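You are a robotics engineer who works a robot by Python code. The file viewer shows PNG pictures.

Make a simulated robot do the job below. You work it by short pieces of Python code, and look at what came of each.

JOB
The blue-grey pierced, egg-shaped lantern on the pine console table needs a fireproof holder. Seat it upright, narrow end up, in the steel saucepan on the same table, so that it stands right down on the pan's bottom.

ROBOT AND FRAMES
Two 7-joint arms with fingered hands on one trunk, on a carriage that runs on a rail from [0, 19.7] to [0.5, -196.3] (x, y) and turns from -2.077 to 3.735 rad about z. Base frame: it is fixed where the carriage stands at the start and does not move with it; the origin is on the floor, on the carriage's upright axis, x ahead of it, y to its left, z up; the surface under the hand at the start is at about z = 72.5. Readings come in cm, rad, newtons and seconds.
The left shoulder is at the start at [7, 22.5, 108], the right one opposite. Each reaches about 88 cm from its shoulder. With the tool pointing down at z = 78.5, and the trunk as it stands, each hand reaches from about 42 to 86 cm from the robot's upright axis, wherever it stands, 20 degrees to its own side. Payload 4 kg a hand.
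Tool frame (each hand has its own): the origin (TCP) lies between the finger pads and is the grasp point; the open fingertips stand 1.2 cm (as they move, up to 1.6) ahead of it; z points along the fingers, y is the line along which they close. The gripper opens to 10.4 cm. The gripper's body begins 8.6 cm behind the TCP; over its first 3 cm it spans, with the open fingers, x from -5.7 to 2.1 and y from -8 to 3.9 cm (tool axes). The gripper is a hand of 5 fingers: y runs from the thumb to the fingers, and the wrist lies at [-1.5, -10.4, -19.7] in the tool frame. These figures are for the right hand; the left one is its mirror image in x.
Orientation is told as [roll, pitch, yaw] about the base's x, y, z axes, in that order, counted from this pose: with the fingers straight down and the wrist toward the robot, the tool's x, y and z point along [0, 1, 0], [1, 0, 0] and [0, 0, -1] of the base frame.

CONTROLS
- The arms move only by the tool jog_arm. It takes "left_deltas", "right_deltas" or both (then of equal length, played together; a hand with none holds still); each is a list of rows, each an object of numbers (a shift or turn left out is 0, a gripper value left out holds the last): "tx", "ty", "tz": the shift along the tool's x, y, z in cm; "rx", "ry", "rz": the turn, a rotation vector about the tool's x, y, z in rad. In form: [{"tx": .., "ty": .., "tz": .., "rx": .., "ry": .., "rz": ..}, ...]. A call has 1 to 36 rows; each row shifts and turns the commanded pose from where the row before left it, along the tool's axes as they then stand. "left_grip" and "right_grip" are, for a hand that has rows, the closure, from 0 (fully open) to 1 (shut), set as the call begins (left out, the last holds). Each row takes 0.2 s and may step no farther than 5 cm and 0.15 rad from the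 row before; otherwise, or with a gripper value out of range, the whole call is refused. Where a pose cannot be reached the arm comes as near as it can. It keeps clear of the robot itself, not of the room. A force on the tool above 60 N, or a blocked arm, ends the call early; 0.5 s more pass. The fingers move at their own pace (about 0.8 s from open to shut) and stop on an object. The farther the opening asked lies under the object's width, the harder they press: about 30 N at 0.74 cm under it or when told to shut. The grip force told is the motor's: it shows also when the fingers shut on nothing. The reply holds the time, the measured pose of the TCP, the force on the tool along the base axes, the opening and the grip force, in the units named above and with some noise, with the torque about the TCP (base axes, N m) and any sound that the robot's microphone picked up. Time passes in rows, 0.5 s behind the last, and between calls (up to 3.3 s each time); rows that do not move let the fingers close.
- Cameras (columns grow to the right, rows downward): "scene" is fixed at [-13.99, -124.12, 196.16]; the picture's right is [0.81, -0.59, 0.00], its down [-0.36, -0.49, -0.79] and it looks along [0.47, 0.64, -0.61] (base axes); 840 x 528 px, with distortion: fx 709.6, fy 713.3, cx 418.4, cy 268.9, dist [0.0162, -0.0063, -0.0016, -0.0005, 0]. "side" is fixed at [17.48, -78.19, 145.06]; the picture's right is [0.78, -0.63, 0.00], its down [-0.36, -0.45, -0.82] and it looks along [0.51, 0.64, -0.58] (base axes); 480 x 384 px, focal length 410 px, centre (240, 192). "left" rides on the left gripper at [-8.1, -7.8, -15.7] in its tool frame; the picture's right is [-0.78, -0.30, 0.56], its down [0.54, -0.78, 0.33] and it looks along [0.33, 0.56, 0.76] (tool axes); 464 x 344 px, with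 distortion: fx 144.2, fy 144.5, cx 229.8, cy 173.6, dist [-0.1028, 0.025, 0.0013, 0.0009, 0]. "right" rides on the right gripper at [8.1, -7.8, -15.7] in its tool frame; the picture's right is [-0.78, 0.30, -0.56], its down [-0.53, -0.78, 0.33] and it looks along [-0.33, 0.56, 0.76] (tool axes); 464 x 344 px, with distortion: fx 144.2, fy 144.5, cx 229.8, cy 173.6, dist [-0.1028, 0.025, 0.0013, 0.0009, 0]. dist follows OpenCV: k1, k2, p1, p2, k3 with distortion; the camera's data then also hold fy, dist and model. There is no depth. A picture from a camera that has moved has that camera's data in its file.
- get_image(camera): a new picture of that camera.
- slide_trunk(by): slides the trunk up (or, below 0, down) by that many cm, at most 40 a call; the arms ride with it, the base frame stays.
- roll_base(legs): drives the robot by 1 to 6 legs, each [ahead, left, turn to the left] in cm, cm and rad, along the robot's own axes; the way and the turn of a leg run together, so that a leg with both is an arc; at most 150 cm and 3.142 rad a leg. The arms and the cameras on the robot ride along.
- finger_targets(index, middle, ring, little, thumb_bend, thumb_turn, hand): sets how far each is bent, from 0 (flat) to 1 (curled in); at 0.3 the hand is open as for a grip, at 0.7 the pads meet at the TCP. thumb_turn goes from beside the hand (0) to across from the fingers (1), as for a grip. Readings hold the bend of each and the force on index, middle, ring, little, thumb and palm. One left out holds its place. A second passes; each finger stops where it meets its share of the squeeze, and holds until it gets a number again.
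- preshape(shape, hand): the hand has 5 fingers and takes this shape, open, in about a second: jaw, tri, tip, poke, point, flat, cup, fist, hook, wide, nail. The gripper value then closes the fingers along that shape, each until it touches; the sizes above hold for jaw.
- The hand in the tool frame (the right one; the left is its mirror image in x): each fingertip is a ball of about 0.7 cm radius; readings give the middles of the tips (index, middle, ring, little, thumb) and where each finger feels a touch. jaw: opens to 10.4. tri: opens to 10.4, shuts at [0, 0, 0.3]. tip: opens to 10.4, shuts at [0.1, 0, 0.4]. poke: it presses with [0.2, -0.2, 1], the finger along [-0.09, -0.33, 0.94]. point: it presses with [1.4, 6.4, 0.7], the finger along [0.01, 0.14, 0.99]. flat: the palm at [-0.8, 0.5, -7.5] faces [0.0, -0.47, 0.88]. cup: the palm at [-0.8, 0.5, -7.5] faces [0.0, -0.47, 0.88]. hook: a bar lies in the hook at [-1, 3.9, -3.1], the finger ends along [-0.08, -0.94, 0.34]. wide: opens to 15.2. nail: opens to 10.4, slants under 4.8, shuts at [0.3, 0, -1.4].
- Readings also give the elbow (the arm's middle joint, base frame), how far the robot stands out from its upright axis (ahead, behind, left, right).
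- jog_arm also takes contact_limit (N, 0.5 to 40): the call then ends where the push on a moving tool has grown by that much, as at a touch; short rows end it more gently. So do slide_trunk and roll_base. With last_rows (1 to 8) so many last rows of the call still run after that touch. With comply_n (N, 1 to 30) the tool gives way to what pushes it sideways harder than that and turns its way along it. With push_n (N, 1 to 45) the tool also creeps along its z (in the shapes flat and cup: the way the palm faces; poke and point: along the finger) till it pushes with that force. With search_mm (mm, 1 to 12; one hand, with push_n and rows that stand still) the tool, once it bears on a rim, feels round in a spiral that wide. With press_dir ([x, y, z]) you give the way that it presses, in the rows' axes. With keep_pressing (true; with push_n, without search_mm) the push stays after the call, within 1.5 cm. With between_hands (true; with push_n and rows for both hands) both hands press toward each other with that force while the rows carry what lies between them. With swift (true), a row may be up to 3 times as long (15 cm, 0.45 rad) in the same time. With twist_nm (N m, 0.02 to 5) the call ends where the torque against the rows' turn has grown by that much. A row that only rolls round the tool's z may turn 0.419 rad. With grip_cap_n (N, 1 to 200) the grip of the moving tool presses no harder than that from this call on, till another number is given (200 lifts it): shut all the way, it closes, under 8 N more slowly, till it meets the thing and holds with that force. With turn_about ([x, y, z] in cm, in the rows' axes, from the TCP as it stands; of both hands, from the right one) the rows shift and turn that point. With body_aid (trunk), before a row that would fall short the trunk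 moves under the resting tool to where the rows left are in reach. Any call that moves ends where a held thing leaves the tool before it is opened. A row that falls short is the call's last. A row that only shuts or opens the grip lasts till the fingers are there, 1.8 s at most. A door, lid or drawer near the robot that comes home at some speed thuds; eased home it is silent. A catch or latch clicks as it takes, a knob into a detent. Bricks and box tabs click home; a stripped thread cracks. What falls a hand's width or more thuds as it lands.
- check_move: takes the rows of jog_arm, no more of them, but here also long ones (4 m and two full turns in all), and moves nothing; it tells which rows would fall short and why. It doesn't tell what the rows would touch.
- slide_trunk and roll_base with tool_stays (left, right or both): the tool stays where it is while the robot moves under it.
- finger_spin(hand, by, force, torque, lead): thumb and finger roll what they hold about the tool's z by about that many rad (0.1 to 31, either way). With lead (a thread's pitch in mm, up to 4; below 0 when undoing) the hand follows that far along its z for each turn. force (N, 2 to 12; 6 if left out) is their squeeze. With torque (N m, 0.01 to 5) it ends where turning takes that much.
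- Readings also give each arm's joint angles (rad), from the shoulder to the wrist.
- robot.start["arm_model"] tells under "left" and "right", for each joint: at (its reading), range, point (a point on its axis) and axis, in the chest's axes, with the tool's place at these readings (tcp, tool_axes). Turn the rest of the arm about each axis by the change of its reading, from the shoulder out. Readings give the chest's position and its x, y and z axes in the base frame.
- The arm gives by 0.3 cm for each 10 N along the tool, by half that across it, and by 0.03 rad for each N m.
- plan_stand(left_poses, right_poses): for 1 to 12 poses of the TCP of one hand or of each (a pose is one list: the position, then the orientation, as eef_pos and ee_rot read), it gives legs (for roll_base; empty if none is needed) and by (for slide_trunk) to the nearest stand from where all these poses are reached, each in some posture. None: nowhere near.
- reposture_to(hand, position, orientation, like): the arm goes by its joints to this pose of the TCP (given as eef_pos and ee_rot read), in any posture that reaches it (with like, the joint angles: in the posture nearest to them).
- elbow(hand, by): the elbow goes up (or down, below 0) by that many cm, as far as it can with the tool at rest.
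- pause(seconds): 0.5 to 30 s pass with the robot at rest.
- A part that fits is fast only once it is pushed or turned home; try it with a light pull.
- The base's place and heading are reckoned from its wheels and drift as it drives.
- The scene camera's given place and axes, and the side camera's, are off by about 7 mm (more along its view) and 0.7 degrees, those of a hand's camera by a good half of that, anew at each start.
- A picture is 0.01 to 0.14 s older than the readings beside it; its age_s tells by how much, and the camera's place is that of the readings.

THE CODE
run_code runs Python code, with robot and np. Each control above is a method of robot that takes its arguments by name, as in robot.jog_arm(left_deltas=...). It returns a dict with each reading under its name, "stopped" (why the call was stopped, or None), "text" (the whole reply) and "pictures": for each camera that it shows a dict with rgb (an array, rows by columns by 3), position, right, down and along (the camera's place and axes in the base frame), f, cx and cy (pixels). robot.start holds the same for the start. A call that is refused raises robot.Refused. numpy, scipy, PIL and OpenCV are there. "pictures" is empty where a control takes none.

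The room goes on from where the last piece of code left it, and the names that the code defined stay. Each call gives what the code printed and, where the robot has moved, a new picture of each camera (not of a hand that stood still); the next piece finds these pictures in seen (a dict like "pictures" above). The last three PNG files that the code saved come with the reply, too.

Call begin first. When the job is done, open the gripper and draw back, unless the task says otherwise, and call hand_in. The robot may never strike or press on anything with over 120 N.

Request:
begin()

```text
The code runs in /workdir/runs/start0.
time_s: 0.0
left_eef_pos: [51.88, 10.87, 102.79]
left_ee_rot: [0.0, 0.001, 0.002]
left_ft_force: [-0.5, 0.0, 0.1]
left_moment: [0.0, 0.0, -0.01]
left_gripper_width: 10.37
left_gripper_force: 0.1
left_shape: jaw
left_bend: [0.3, 0.3, 0.3, 0.3, 0.3, 0.97]
left_finger forces: [0.0, 0.1, 0.0, 0.0, 0.0, 0.1]
left_fingertips: [[-0.53, 5.74, 0.21], [1.1, 5.94, 0.41], [2.85, 5.96, 0.02], [4.33, 5.67, -1.95], [0.05, -5.89, 0.2]]
left_joint angles: [1.382, 0.513, -0.859, 2.014, 0.969, -2.011, 1.101]
left_elbow: [37.11, 37.93, 103.28]
right_eef_pos: [56.3, -26.96, 103.16]
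right_ee_rot: [0.0, 0.0, -0.001]
right_ft_force: [-0.2, 0.1, -0.5]
right_moment: [0.03, 0.02, -0.01]
right_gripper_width: 10.36
right_gripper_force: 0.1
right_shape: jaw
right_bend: [0.3, 0.3, 0.3, 0.3, 0.3, 0.97]
right_finger forces: [0.0, 0.1, 0.0, 0.1, 0.1, 0.0]
right_fingertips: [[0.6, 5.82, 0.3], [-1.11, 5.92, 0.41], [-2.86, 5.93, 0.04], [-4.28, 5.69, -1.96], [0.02, -5.92, 0.25]]
right_joint angles: [1.379, 0.923, -0.841, 1.883, 1.127, -1.714, 0.747]
right_elbow: [28.47, -48.76, 105.37]
trunk travel left (down, up): [-57.5, 36.5]
robot x, y, heading: [0.26, 0.1, -0.004]
stands out: [64.0, 22.8, 45.5, 218.3]
chest position: [-0.04, 0.09, 108.05]
chest axes: [[1.0, 0.0, 0.0], [0.0, 1.0, 0.0], [0.0, 0.0, 1.0]]
at 0 s; pictures: scene, right, left, side
```

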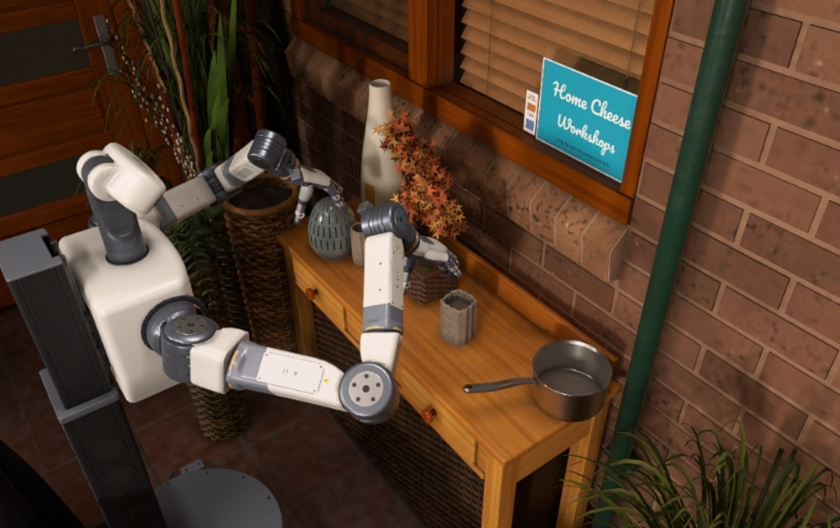

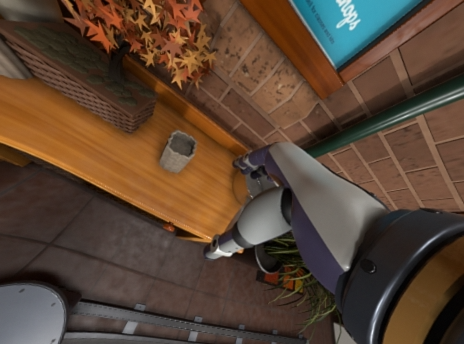

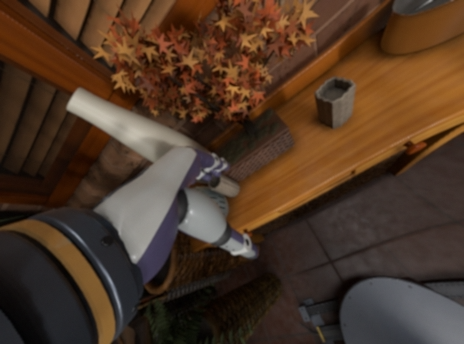

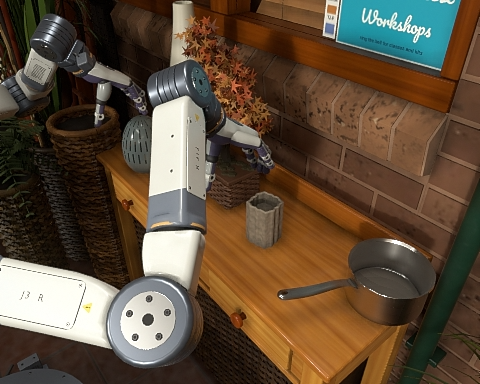

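```python
from PIL import Image
import cv2, json
S=robot.start
print(S.keys())
for k,v in S['pictures'].items():
    print(k,{a:(b if a!='rgb' else b.shape) for a,b in v.items()})
print(S['arm_model'])
def crop(p,box,s,name):
    im=Image.fromarray(p['rgb'] if isinstance(p,dict) else p).crop(box)
    im=im.resize((int(im.width*s),int(im.height*s)),Image.LANCZOS); im.save(name)
crop(S['pictures']['scene'],(250,60,490,340),4,'a.png')
crop(S['pictures']['scene'],(420,270,660,480),4,'b.png')
crop(S['pictures']['side'],(60,60,300,260),4,'c.png')
```

```text
dict_keys(['stopped', 'text', 'time_s', 'left_eef_pos', 'left_ee_rot', 'left_ft_force', 'left_moment', 'left_gripper_width', 'left_gripper_force', 'left_shape', 'left_bend', 'left_finger forces', 'left_fingertips', 'left_joint angles', 'left_elbow', 'right_eef_pos', 'right_ee_rot', 'right_ft_force', 'right_moment', 'right_gripper_width', 'right_gripper_force', 'right_shape', 'right_bend', 'right_finger forces', 'right_fingertips', 'right_joint angles', 'right_elbow', 'trunk travel left (down, up)', 'robot x, y, heading', 'stands out', 'chest position', 'chest axes', 'pictures', 'arm_model'])
scene {'position': array([ -13.99, -124.12,  196.16]), 'right': array([ 0.8077, -0.5896,  0.    ]), 'down': array([-0.3604, -0.4938, -0.7914]), 'along': array([ 0.4666,  0.6392, -0.6113]), 'f': 709.6, 'cx': 418.4, 'cy': 268.9, 'fy': 713.3, 'dist': array([ 0.0162, -0.0063, -0.0016, -0.0005,  0.    ]), 'model': 'radial', 'age_s': 0.124, 'rgb': (528, 840, 3)}
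right {'position': array([ 48.62, -18.86, 119.05]), 'right': array([ 0.297 , -0.7762,  0.5561]), 'down': array([-0.7773, -0.5348, -0.3313]), 'along': array([ 0.5546, -0.3338, -0.7623]), 'f': 144.2, 'cx': 229.8, 'cy': 173.6, 'fy': 144.5, 'dist': array([-0.1028,  0.025 ,  0.0013,  0.0009,  0.    ]), 'model': 'radial', 'age_s': 0.138, 'rgb': (344, 464, 3)}
left {'position': array([ 43.85,   2.81, 118.56]), 'right': array([-0.2969, -0.7753, -0.5575]), 'down': array([-0.7775,  0.5351, -0.3302]), 'along': array([ 0.5543,  0.3354, -0.7617]), 'f': 144.2, 'cx': 229.8, 'cy': 173.6, 'fy': 144.5, 'dist': array([-0.1028,  0.025 ,  0.0013,  0.0009,  0.    ]), 'model': 'radial', 'age_s': 0.134, 'rgb': (344, 464, 3)}
side {'position': array([ 17.48, -78.19, 145.06]), 'right': array([ 0.7803, -0.6254,  0.    ]), 'down': array([-0.3611, -0.4505, -0.8165]), 'along': array([ 0.5106,  0.6371, -0.5773]), 'f': 410.5, 'cx': 240.0, 'cy': 192.0, 'age_s': 0.129, 'rgb': (384, 480, 3)}
{'left': {'at': [1.38213, 0.51295, -0.8594, 2.01446, 0.96901, -2.0101, 1.10078], 'range': [[-1.15192, 2.96706], [-0.40143, 2.56563], [-2.56563, 2.56563], [0.03491, 2.51327], [-2.86234, 2.86234], [-2.00713, 2.00713], [-3.00197, 3.00197]], 'point': [[7.0, 15.5, 0.0], [7.0, 22.5, 0.0], [15.73, 27.5, -1.67], [37.07, 37.86, -4.41], [39.78, 29.92, 1.79], [41.37, 12.37, 14.55], [44.68, 12.37, 10.16]], 'axis': [[0.0, -1.0, 0.0], [0.1875, 0.0, 0.9823], [-0.8559, -0.4908, 0.1633], [0.1728, -0.5689, -0.8041], [-0.0729, 0.8067, -0.5864], [-0.7119, -0.4539, -0.5359], [-0.6012, -0.0006, 0.7991]], 'slides': [False, False, False, False, False, False, False], 'tcp': [51.8, 10.88, -5.18], 'tool_axes': [[-0.0012, 1.0, -0.0002], [1.0, 0.0012, -0.0008], [-0.0008, -0.0002, -1.0]]}, 'right': {'at': [1.37951, 0.92415, -0.84107, 1.88251, 1.12801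, -1.71322, 0.747], 'range': [[-1.15192, 2.96706], [-0.40143, 2.56563], [-2.56563, 2.56563], [0.03491, 2.51327], [-2.86234, 2.86234], [-2.00713, 2.00713], [-3.00197, 3.00197]], 'point': [[7.0, -15.5, 0.0], [7.0, -22.5, 0.0], [13.03, -30.64, -1.17], [28.53, -48.74, -2.81], [35.17, -43.1, 2.94], [45.94, -28.47, 14.92], [49.25, -28.47, 10.53]], 'axis': [[0.0, -1.0, 0.0], [-0.19, 0.0, -0.9818], [0.5916, -0.7981, -0.1145], [-0.3807, -0.4017, 0.8329], [0.4951, 0.6722, 0.5505], [0.5425, -0.7341, 0.4084], [0.6015, 0.0001, -0.7989]], 'slides': [False, False, False, False, False, False, False], 'tcp': [56.38, -26.97, -4.81], 'tool_axes': [[0.0003, 1.0, 0.0003], [1.0, -0.0003, -0.0004], [-0.0004, 0.0003, -1.0]]}}
at 0 s; pictures: a.png, b.png, c.png
```

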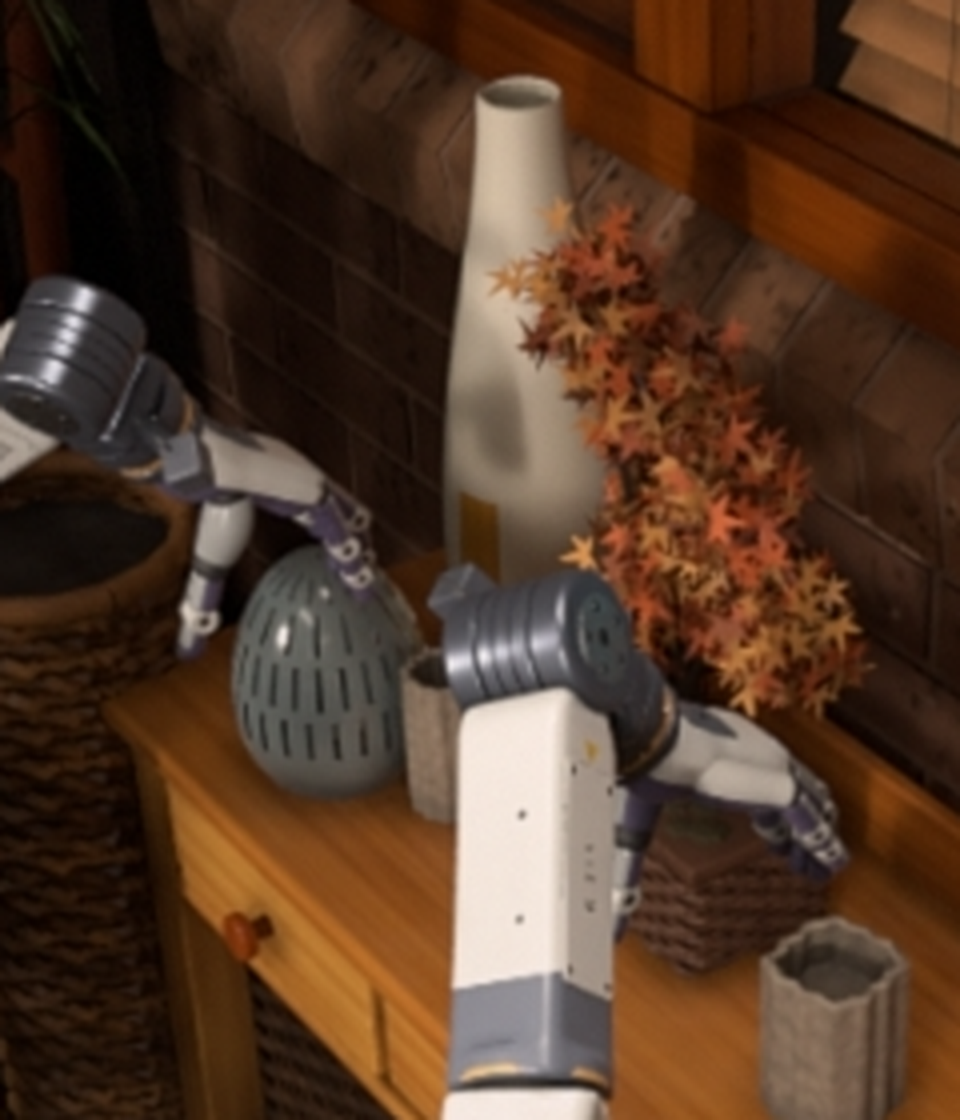

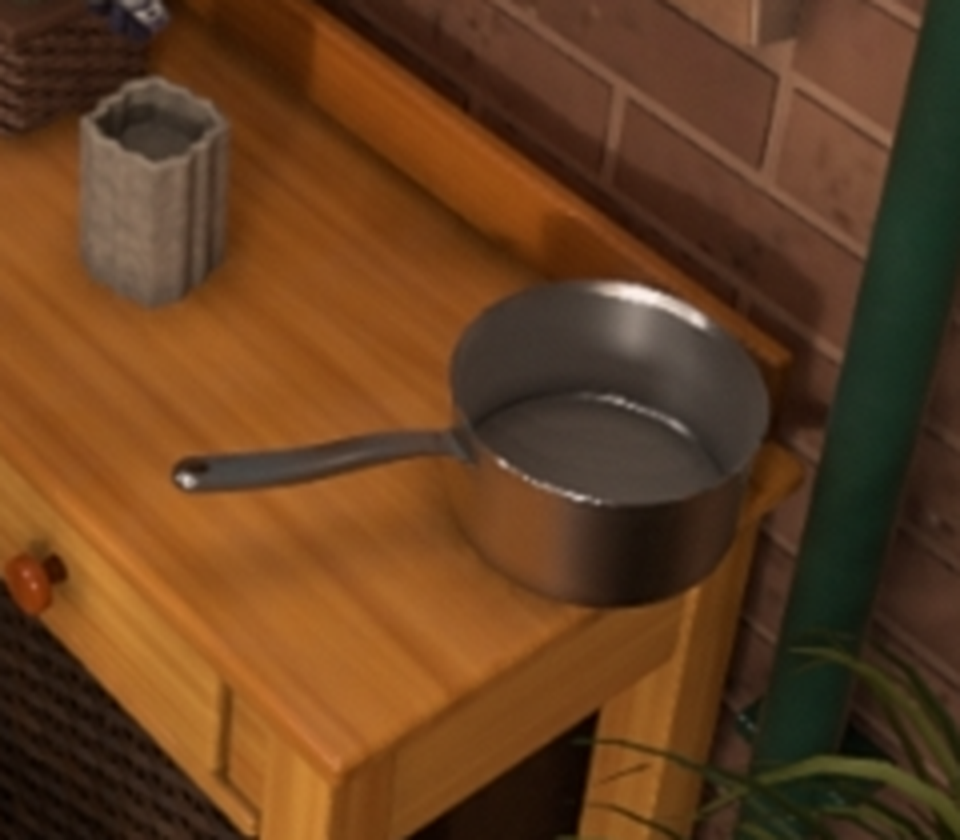

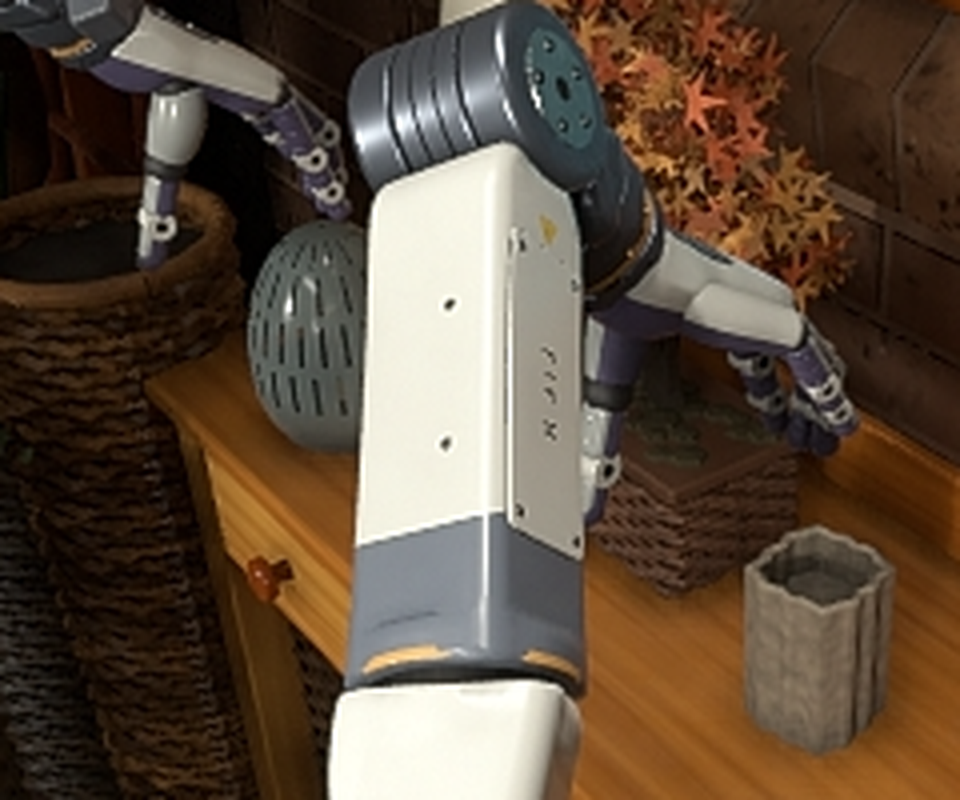

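```python
from scipy.spatial.transform import Rotation as Rot
from scipy.optimize import least_squares
np.set_printoptions(precision=2,suppress=True,linewidth=160)
def Kof(p):
    return np.array([[p['f'],0,p['cx']],[0,p.get('fy',p['f']),p['cy']],[0,0,1.]]), np.array(p.get('dist',np.zeros(5)),float)
def Rc(p): return np.array([p['right'],p['down'],p['along']],float)
def ray(p,u,v):
    K,d=Kof(p)
    x=cv2.undistortPointsIter(np.array([[[u,v]]],float),K,d,None,None,(3,100,1e-9))[0,0]
    r=Rc(p).T@np.array([x[0],x[1],1]); return np.array(p['position'],float), r/np.linalg.norm(r)
def proj(p,X):
    K,d=Kof(p); X=np.atleast_2d(np.array(X,float))
    Y=(X-p['position'])@Rc(p).T
    return cv2.projectPoints(Y,np.zeros(3),np.zeros(3),K,d)[0][:,0]
def onz(p,u,v,z):
    o,r=ray(p,u,v); return o+r*(z-o[2])/r[2]
def tri(obs):
    A=np.zeros((3,3));b=np.zeros(3);L=[]
    for p,u,v in obs:
        o,r=ray(p,u,v);M=np.eye(3)-np.outer(r,r);A+=M;b+=M@o;L.append((o,M))
    X=np.linalg.solve(A,b); return X,[round(float(np.linalg.norm(M@(X-o))),2) for o,M in L]
P0=S['pictures']
sc,sd=P0['scene'],P0['side']
print('table corner LF',onz(sc,276,236,72.5),onz(sd,96,155,72.5))
print('table corner RF',onz(sc,503,463,72.5))
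print('lantern centre',tri([(sc,331,228),(sd,143,144)]))
print('lantern top',tri([(sc,330,197),(sd,141,116)]))
print('pan rim c',tri([(sc,572.5,368),(sd,391.5,268)]))
print('handle end',tri([(sc,465,389),(sd,279,295)]))
print('cup top',tri([(sc,458.5,300),(sd,265,202)]))
print('vase top',tri([(sc,379.5,83),(P0['left'],76,101)]))
print('cup1 base',onz(sc,364,260,72.5))
print('knob',tri([(sc,428,416),(sd,237,320)]),tri([(sc,310,294),(sd,126,204)]))
crop(P0['left'],(100,60,340,300),4,'a.png')
crop(P0['side'],(260,200,480,384),4,'b.png')
```

```text
table corner LF [55.12 43.68 72.5 ] [56.29 51.04 72.5 ]
table corner RF [ 55.54 -59.12  72.5 ]
lantern centre (array([54.61,  6.53, 96.28]), [0.14, 0.14])
lantern top (array([ 58.37,  13.15, 100.41]), [0.09, 0.09])
pan rim c (array([ 88.65, -47.17,  72.7 ]), [1.26, 1.26])
handle end (array([ 78.26, -20.64,  47.68]), [0.63, 0.63])
cup top (array([ 63.54, -30.85,  95.08]), [1.55, 1.55])
vase top (array([ 83.35,  29.19, 120.09]), [1.79, 1.79])
cup1 base [70.14 17.86 72.5 ]
knob (array([78.24, -1.79, 17.67]), [0.76, 0.76]) (array([44.81,  0.89, 84.7 ]), [1.05, 1.05])
at 0 s; pictures: a.png, b.png
```

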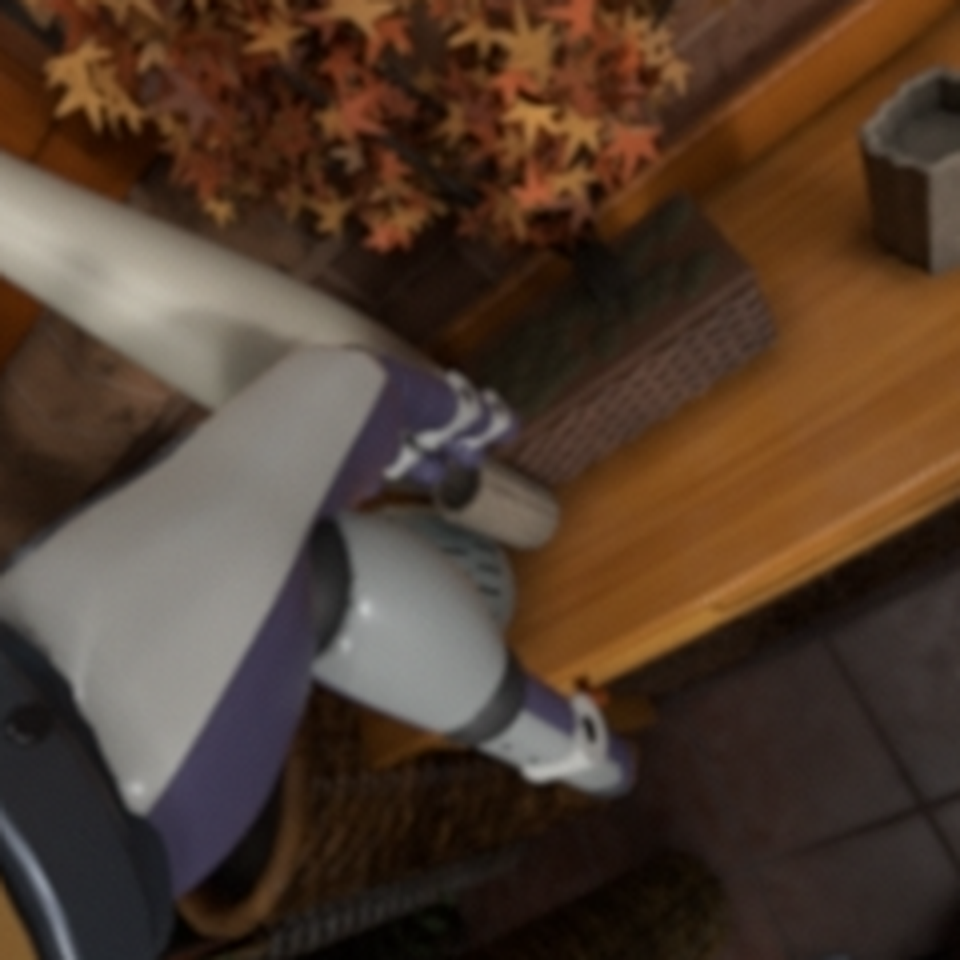

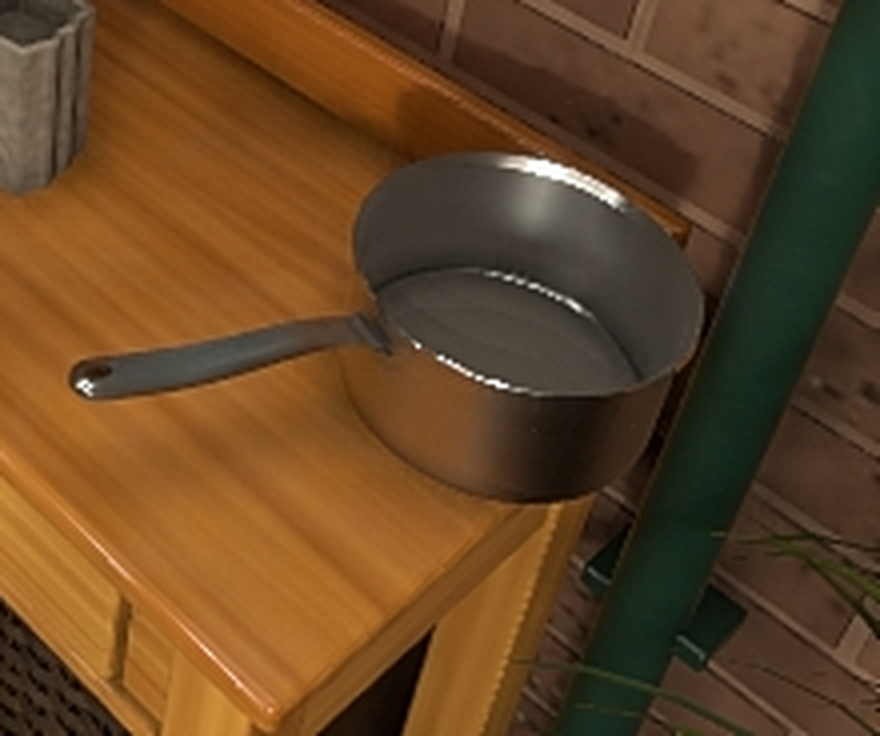

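```python
R0=np.array([[0,1,0],[1,0,0],[0,0,-1.]]).T
def Rof(rpy): return Rot.from_euler('xyz',rpy).as_matrix()@R0
def rpyof(R): return Rot.from_matrix(R@R0.T).as_euler('xyz')
last=dict(S)
def upd(r):
    global last
    last.update({k:v for k,v in r.items()}); return r
def pose(h): return np.array(last[h+'_eef_pos'],float),Rof(last[h+'_ee_rot'])
def rows_between(p0,Ra,p1,Rb,step=2.5,rstep=0.09,n=None):
    p1=np.array(p1,float); rv=Rot.from_matrix(Ra.T@Rb).as_rotvec()
    if n is None: n=max(1,int(np.ceil(max(np.linalg.norm(p1-p0)/step,np.linalg.norm(rv)/rstep))))
    rows=[];R=Ra.copy();dR=Rot.from_rotvec(rv/n).as_matrix()
    for i in range(n):
        d=R.T@((p1-p0)/n)
        rows.append(dict(tx=float(d[0]),ty=float(d[1]),tz=float(d[2]),rx=float(rv[0]/n),ry=float(rv[1]/n),rz=float(rv[2]/n)))
        R=R@dR
    return rows
def show(r,h):
    print('stopped:',r['stopped'],'| t',r['time_s'])
    for k in ['eef_pos','ee_rot','ft_force','moment','gripper_width','gripper_force','bend','finger forces','joint angles','elbow']:
        print('  ',h,k,r.get(h+'_'+k))
    print('   base',r.get('robot x, y, heading'),'chest',r.get('chest position'))
def goto(h,p,R=None,step=2.5,rstep=0.09,quiet=False,**kw):
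    p0,Ra=pose(h)
    if R is None: R=Ra
    rows=rows_between(p0,Ra,p,R,step,rstep)
    for i in range(0,len(rows),36):
        r=upd(robot.jog_arm(**{h+'_deltas':rows[i:i+36]},**kw))
        if r['stopped']: break
    if not quiet: show(r,h)
    return r
def chk(h,p,R=None):
    p0,Ra=pose(h)
    if R is None: R=Ra
    r=robot.check_move(**{h+'_deltas':rows_between(p0,Ra,p,R,4,0.14)[:36]}); return r['text']
print('vase1 floor',onz(sc,222,425,0))
for z in (60,70,80): print('basket top',z,onz(sc,260,196,z))
print('lantern base',onz(sc,332,251,72.5), onz(sd,146,163,72.5))
print('pan',onz(sc,572.5,368,81),onz(sd,391.5,268,81))
crop(sc,(60,0,360,460),2.5,'a.png')
print(chk('left',[50,30,108]))
```

```text
vase1 floor [27.17 49.46  0.  ]
basket top 60 [68.98 86.54 60.  ]
basket top 70 [62.89 71.07 70.  ]
basket top 80 [56.79 55.6  80.  ]
lantern base [64.9  27.11 72.5 ] [67.39 35.22 72.5 ]
pan [ 80.51 -53.46  81.  ] [ 81.83 -49.8   81.  ]
every row is in reach
left fingertips at the last pose, as now bent (base frame): [[55.7, 29.4, 107.7], [55.8, 31.1, 107.6], [55.9, 32.8, 108.0], [55.6, 34.3, 109.9], [44.0, 30.0, 107.8]]
at 0 s; pictures: scene, side, a.png
```

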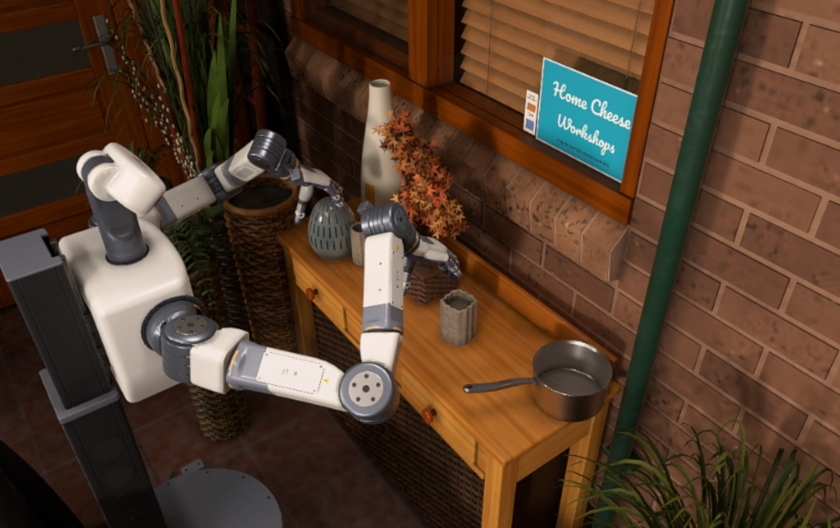

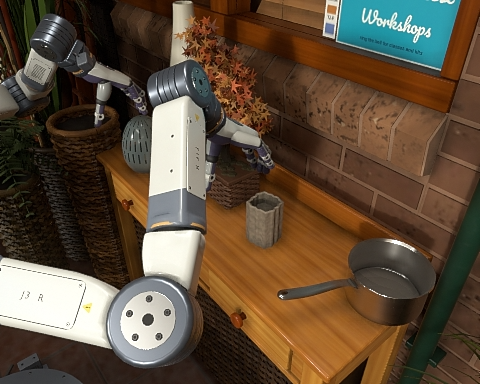

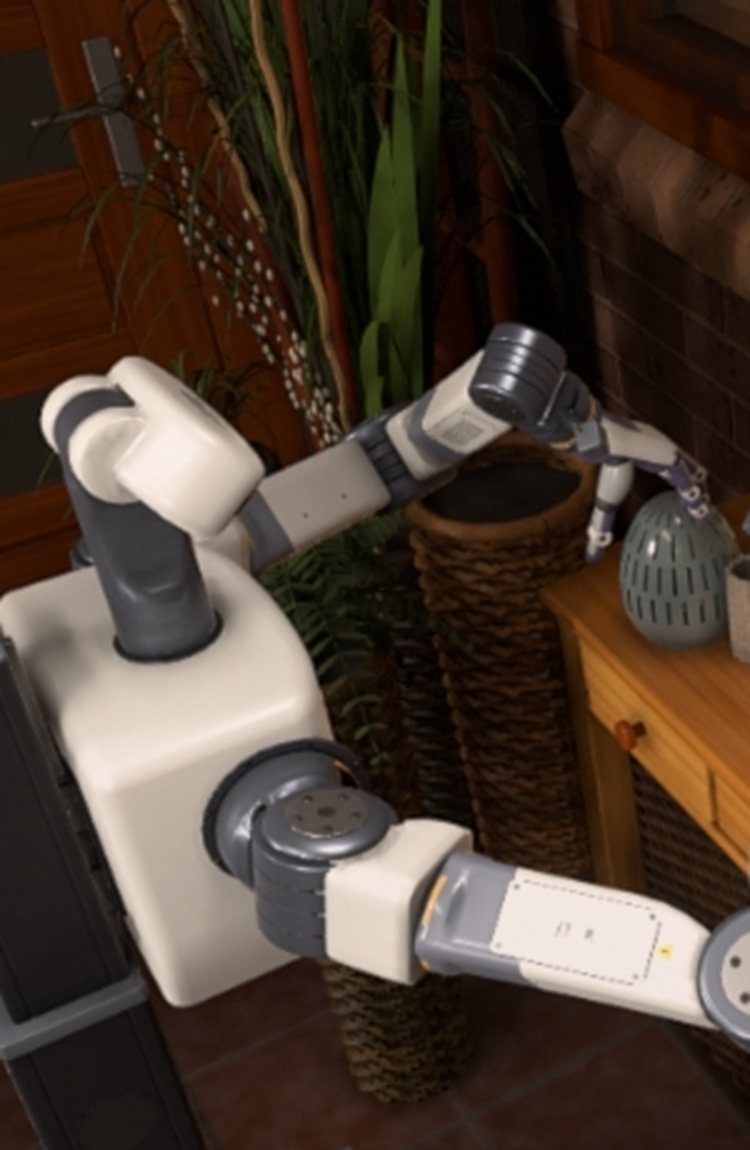

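```python
print(chk('left',[50,22,104],Rof([0,0,0.45])))
r=goto('left',[50,22,104],Rof([0,0,0.45]),contact_limit=10)
V={}
V['l1']=robot.get_image(camera='left')['pictures']['left']
crop(V['l1'],(0,0,464,344),2.5,'a.png')
```

```text
every row is in reach
left fingertips at the last pose, as now bent (base frame): [[55.4, 24.0, 103.7], [54.8, 25.6, 103.6], [54.1, 27.1, 104.0], [53.2, 28.4, 105.9], [44.6, 19.5, 103.8]]
stopped: None | t 5.0
   left eef_pos [49.79, 22.17, 104.05]
   left ee_rot [-0.002, -0.002, 0.449]
   left ft_force [0.9, -0.5, 0.2]
   left moment [0.04, -0.02, -0.02]
   left gripper_width 10.37
   left gripper_force 0.0
   left bend [0.3, 0.3, 0.3, 0.3, 0.3, 0.97]
   left finger forces [0.0, 0.1, 0.1, 0.0, 0.0, 0.0]
   left joint angles [1.627, 0.848, -1.11, 2.1, 1.164, -2.011, 1.47]
   left elbow [30.74, 46.89, 110.27]
   base [0.26, 0.1, -0.004] chest [-0.11, 0.02, 108.4]
at 5 s; pictures: scene, left, side, a.png
```

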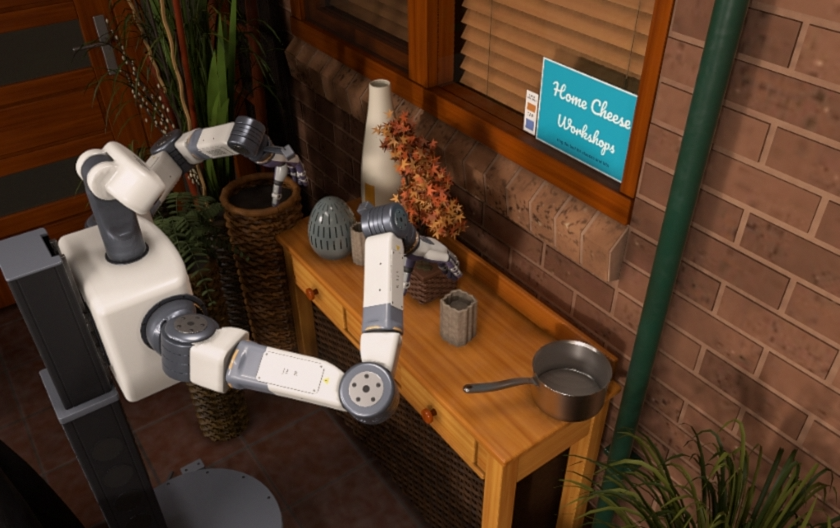

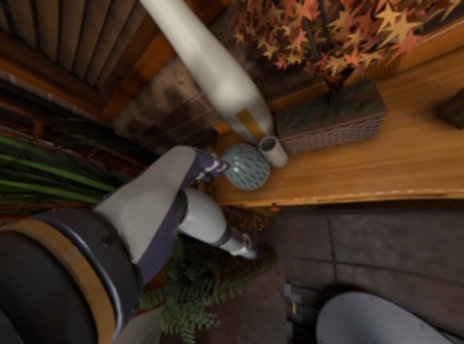

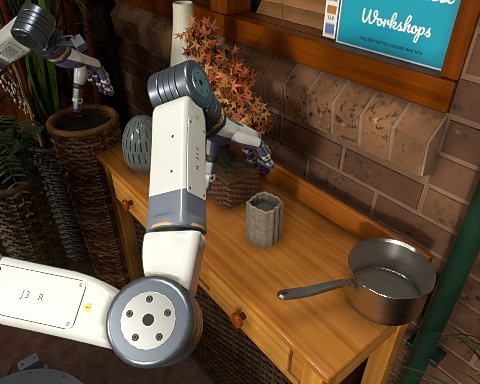

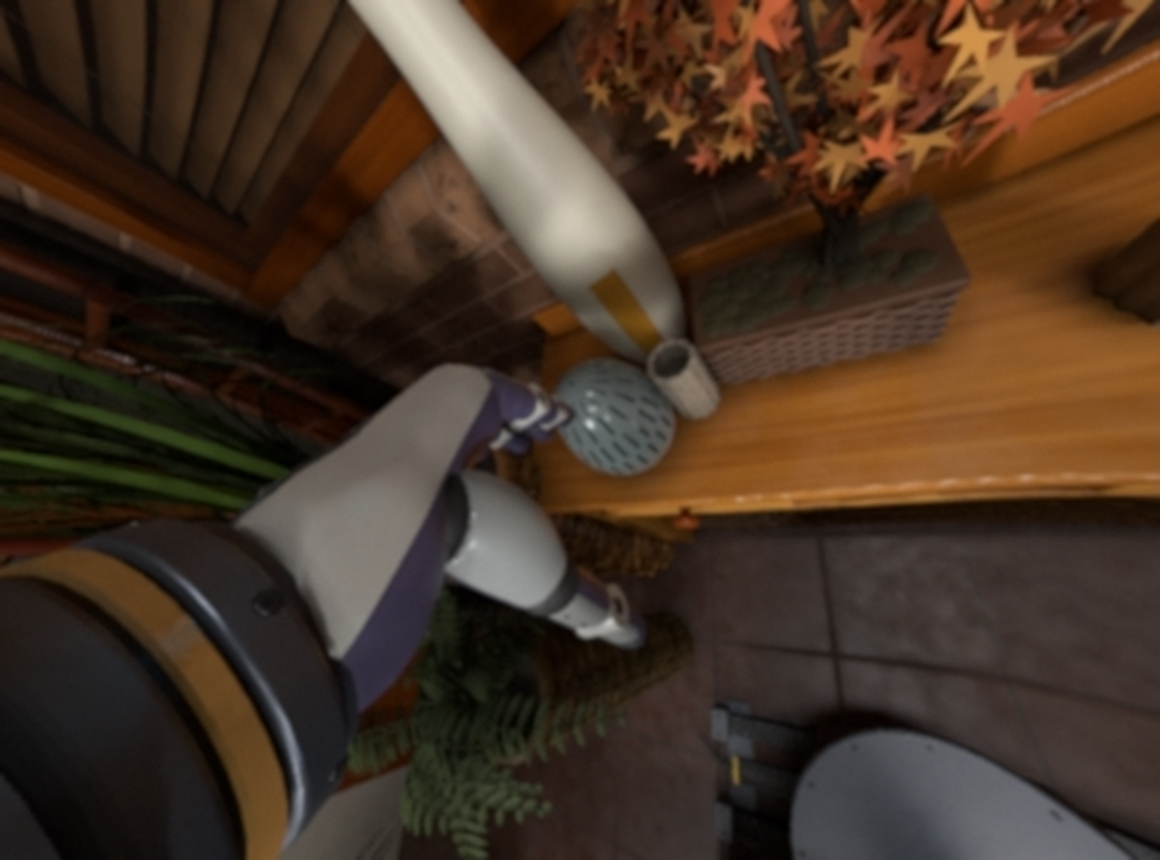

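```python
def zoom(p,box,s,name,marks=None,grid=10,gamma=1.0):
    from PIL import ImageDraw
    a=p['rgb'] if isinstance(p,dict) else p
    if gamma!=1: a=(255*(a/255.)**gamma).astype(np.uint8)
    im=Image.fromarray(a).crop(box); im=im.resize((int(im.width*s),int(im.height*s)),Image.BICUBIC)
    d=ImageDraw.Draw(im)
    if grid:
        for u in range(-(-box[0]//grid)*grid,box[2],grid):
            x=(u+.5-box[0])*s; d.line([x,0,x,8],fill='yellow'); d.text((x+2,8),str(u),fill='yellow')
        for v in range(-(-box[1]//grid)*grid,box[3],grid):
            y=(v+.5-box[1])*s; d.line([0,y,8,y],fill='yellow'); d.text((10,y-5),str(v),fill='yellow')
    if marks is not None:
        for col,pts in marks:
            for u,v in pts:
                x=(u+.5-box[0])*s;y=(v+.5-box[1])*s; d.ellipse([x-1.5,y-1.5,x+1.5,y+1.5],fill=col)
    im.save(name)
V['sc1']=robot.get_image(camera='scene')['pictures']['scene']
zoom(V['sc1'],(290,180,390,280),10,'a.png',gamma=0.8)
zoom(V['l1'],(205,110,305,210),10,'b.png',gamma=0.8)
```

```text
at 5 s; pictures: a.png, b.png
```

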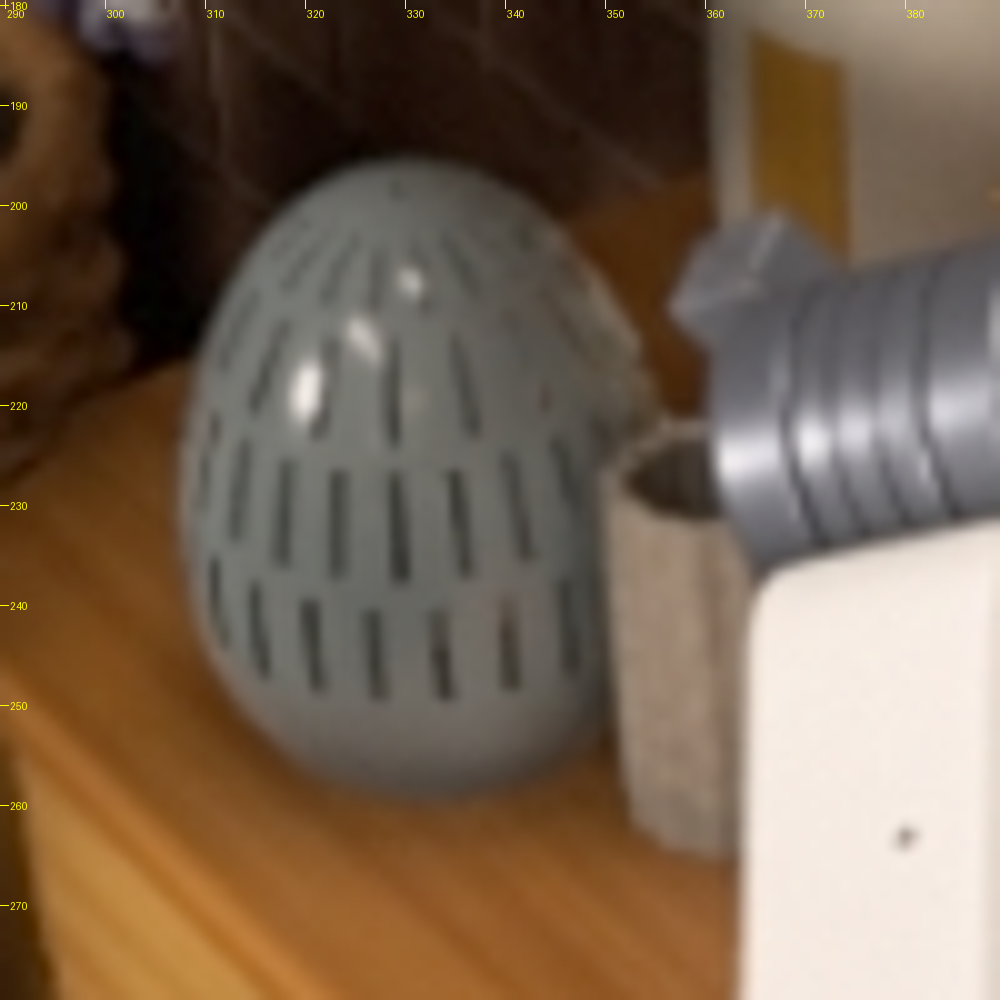

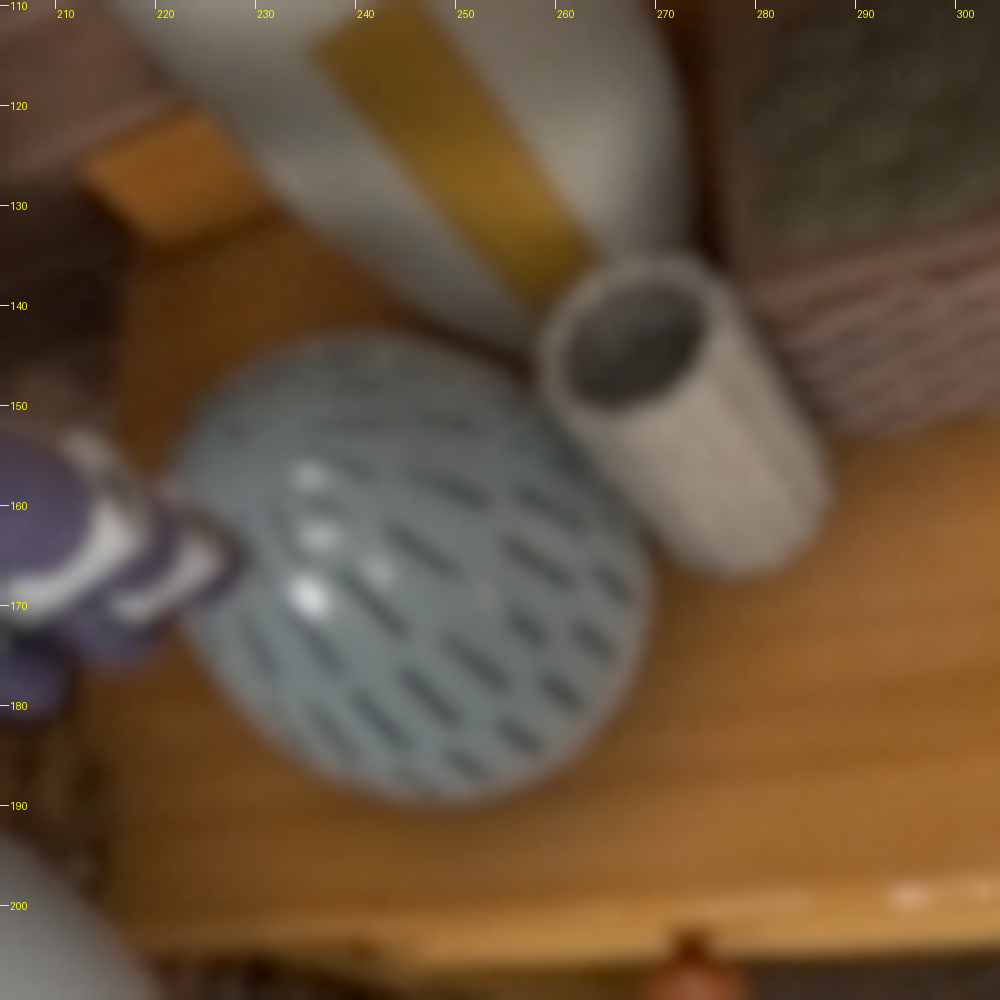

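```python
print(tri([(V['sc1'],331.5,229),(V['l1'],245.5,166)]))
print('tube top',tri([(V['sc1'],359,226.5),(V['l1'],268,143.5)]))
print(chk('right',[56,-45,104],Rof([0,0,-0.45])))
r=goto('right',[56,-45,104],Rof([0,0,-0.45]),contact_limit=10)
V['r1']=robot.get_image(camera='right')['pictures']['right']
V['sc2']=robot.get_image(camera='scene')['pictures']['scene']
V['sd2']=robot.get_image(camera='side')['pictures']['side']
crop(V['r1'],(0,0,464,344),2.5,'a.png')
```

```text
(array([71.15, 38.36, 71.44]), [0.15, 0.15])
tube top (array([74.1 , 25.95, 78.31]), [0.23, 0.23])
every row is in reach
right fingertips at the last pose, as now bent (base frame): [[61.6, -47.0, 103.7], [60.9, -48.6, 103.6], [60.2, -50.1, 104.0], [59.4, -51.4, 105.9], [50.8, -42.4, 103.8]]
stopped: None | t 12.7
   right eef_pos [56.1, -44.98, 104.09]
   right ee_rot [-0.003, 0.002, -0.448]
   right ft_force [0.3, -0.9, 1.0]
   right moment [0.0, 0.0, -0.03]
   right gripper_width 10.36
   right gripper_force 0.0
   right bend [0.3, 0.3, 0.3, 0.3, 0.3, 0.97]
   right finger forces [0.0, 0.1, 0.0, 0.0, 0.0, 0.0]
   right joint angles [1.325, 1.155, -0.764, 1.716, 1.026, -1.733, 0.759]
   right elbow [21.9, -53.04, 106.11]
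   base [0.26, 0.1, -0.004] chest [-0.09, -0.0, 108.39]
at 13 s; pictures: scene, right, side, a.png
```

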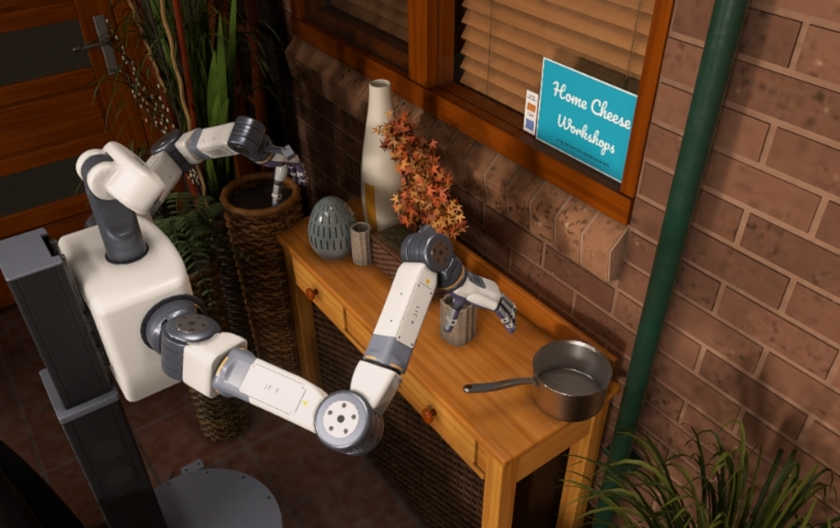

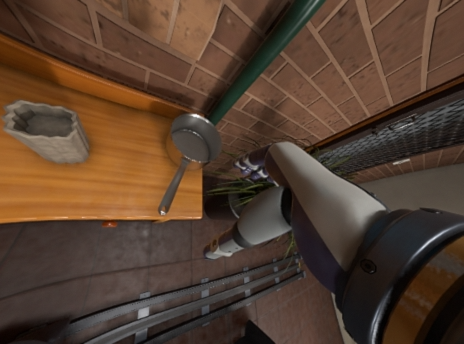

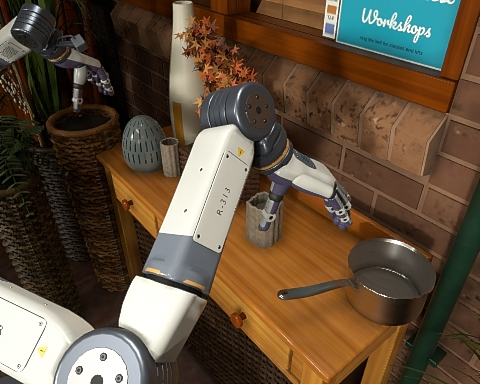

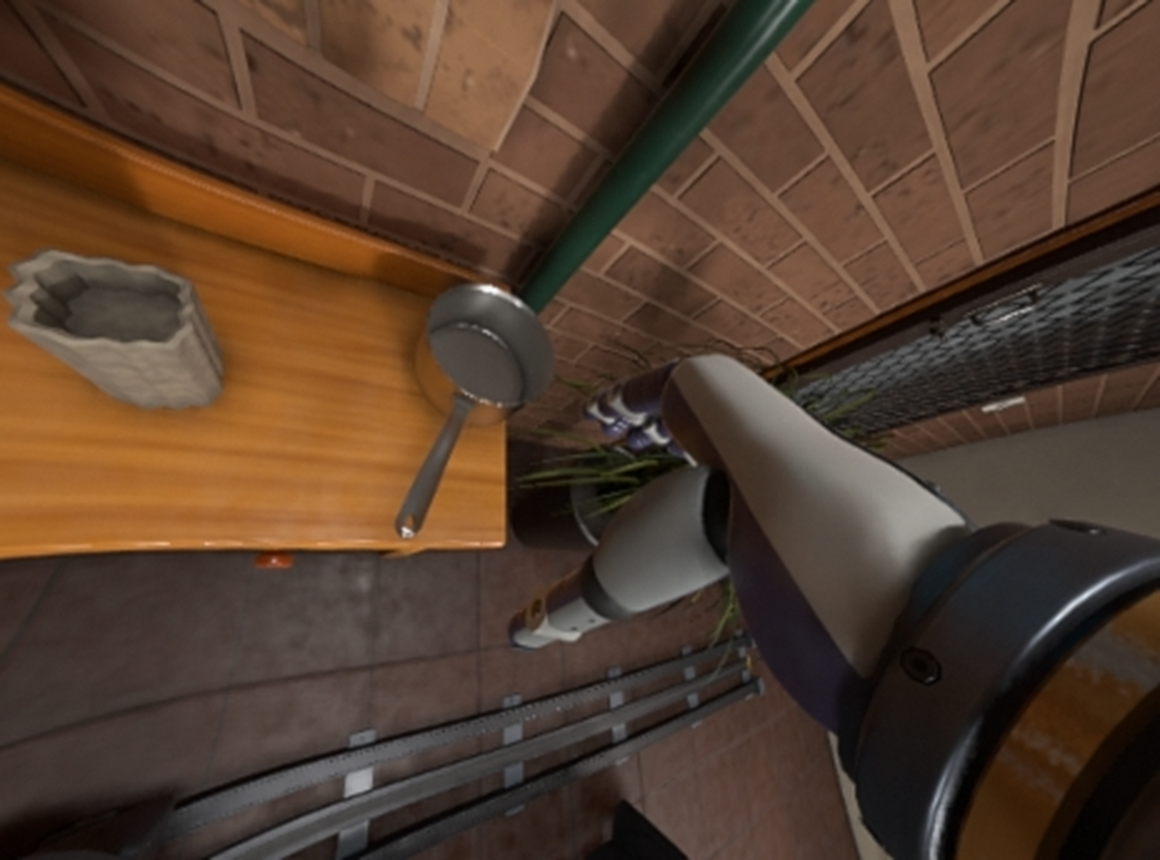

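```python
def snap(name,cam):
    r=robot.get_image(camera=cam); p=dict(r['pictures'][cam]); 
    for h in ('left','right'):
        for k in ('_eef_pos','_ee_rot','_fingertips'):
            p[h+k]=r.get(h+k,last[h+k])
    V[name]=p; return p
snap('l1b','left')
for nm,p,rpy in [('l2',[56,28,100],[0,0,0.55]),('l3',[48,28,92],[0,-0.45,0.6])]:
    print(chk('left',p,Rof(rpy)))
    r=goto('left',p,Rof(rpy),contact_limit=8)
    if r['stopped']: break
    robot.pause(seconds=0.5)
    snap(nm,'left'); snap('sc_'+nm,'scene'); snap('sd_'+nm,'side')
    crop(V[nm],(0,0,464,344),2.5,nm+'.png')
```

```text
every row is in reach
left fingertips at the last pose, as now bent (base frame): [[61.4, 30.4, 99.7], [60.5, 31.9, 99.6], [59.7, 33.4, 100.0], [58.7, 34.5, 101.9], [51.1, 24.8, 99.8]]
stopped: None | t 16.9
   left eef_pos [55.94, 27.9, 99.98]
   left ee_rot [0.004, 0.005, 0.546]
   left ft_force [-0.4, -0.7, 0.2]
   left moment [0.03, -0.01, 0.02]
   left gripper_width 10.37
   left gripper_force 0.1
   left bend [0.3, 0.3, 0.3, 0.3, 0.3, 0.97]
   left finger forces [0.1, 0.0, 0.1, 0.0, 0.0, 0.1]
   left joint angles [1.639, 0.937, -1.295, 1.929, 1.066, -1.806, 1.386]
   left elbow [28.53, 48.82, 110.4]
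   base [0.26, 0.1, -0.004] chest [-0.03, -0.02, 108.1]
every row is in reach
left fingertips at the last pose, as now bent (base frame): [[52.9, 30.5, 94.2], [52.1, 32.0, 94.2], [51.0, 33.3, 94.6], [49.3, 34.0, 96.1], [43.9, 25.0, 89.2]]
stopped: None | t 22.4
   left eef_pos [47.93, 28.17, 92.03]
   left ee_rot [-0.002, -0.455, 0.601]
   left ft_force [0.2, -0.2, -0.2]
   left moment [0.01, 0.05, -0.03]
   left gripper_width 10.37
   left gripper_force 0.0
   left bend [0.3, 0.3, 0.3, 0.3, 0.3, 0.97]
   left finger forces [0.0, 0.0, 0.0, 0.1, 0.0, 0.0]
   left joint angles [1.461, 1.03, -1.58, 2.464, 0.41, -1.972, 1.815]
   left elbow [26.11, 50.92, 105.98]
   base [0.26, 0.1, -0.004] chest [0.03, -0.02, 108.14]
at 23 s; pictures: scene, left, side, l2.png, l3.png
```

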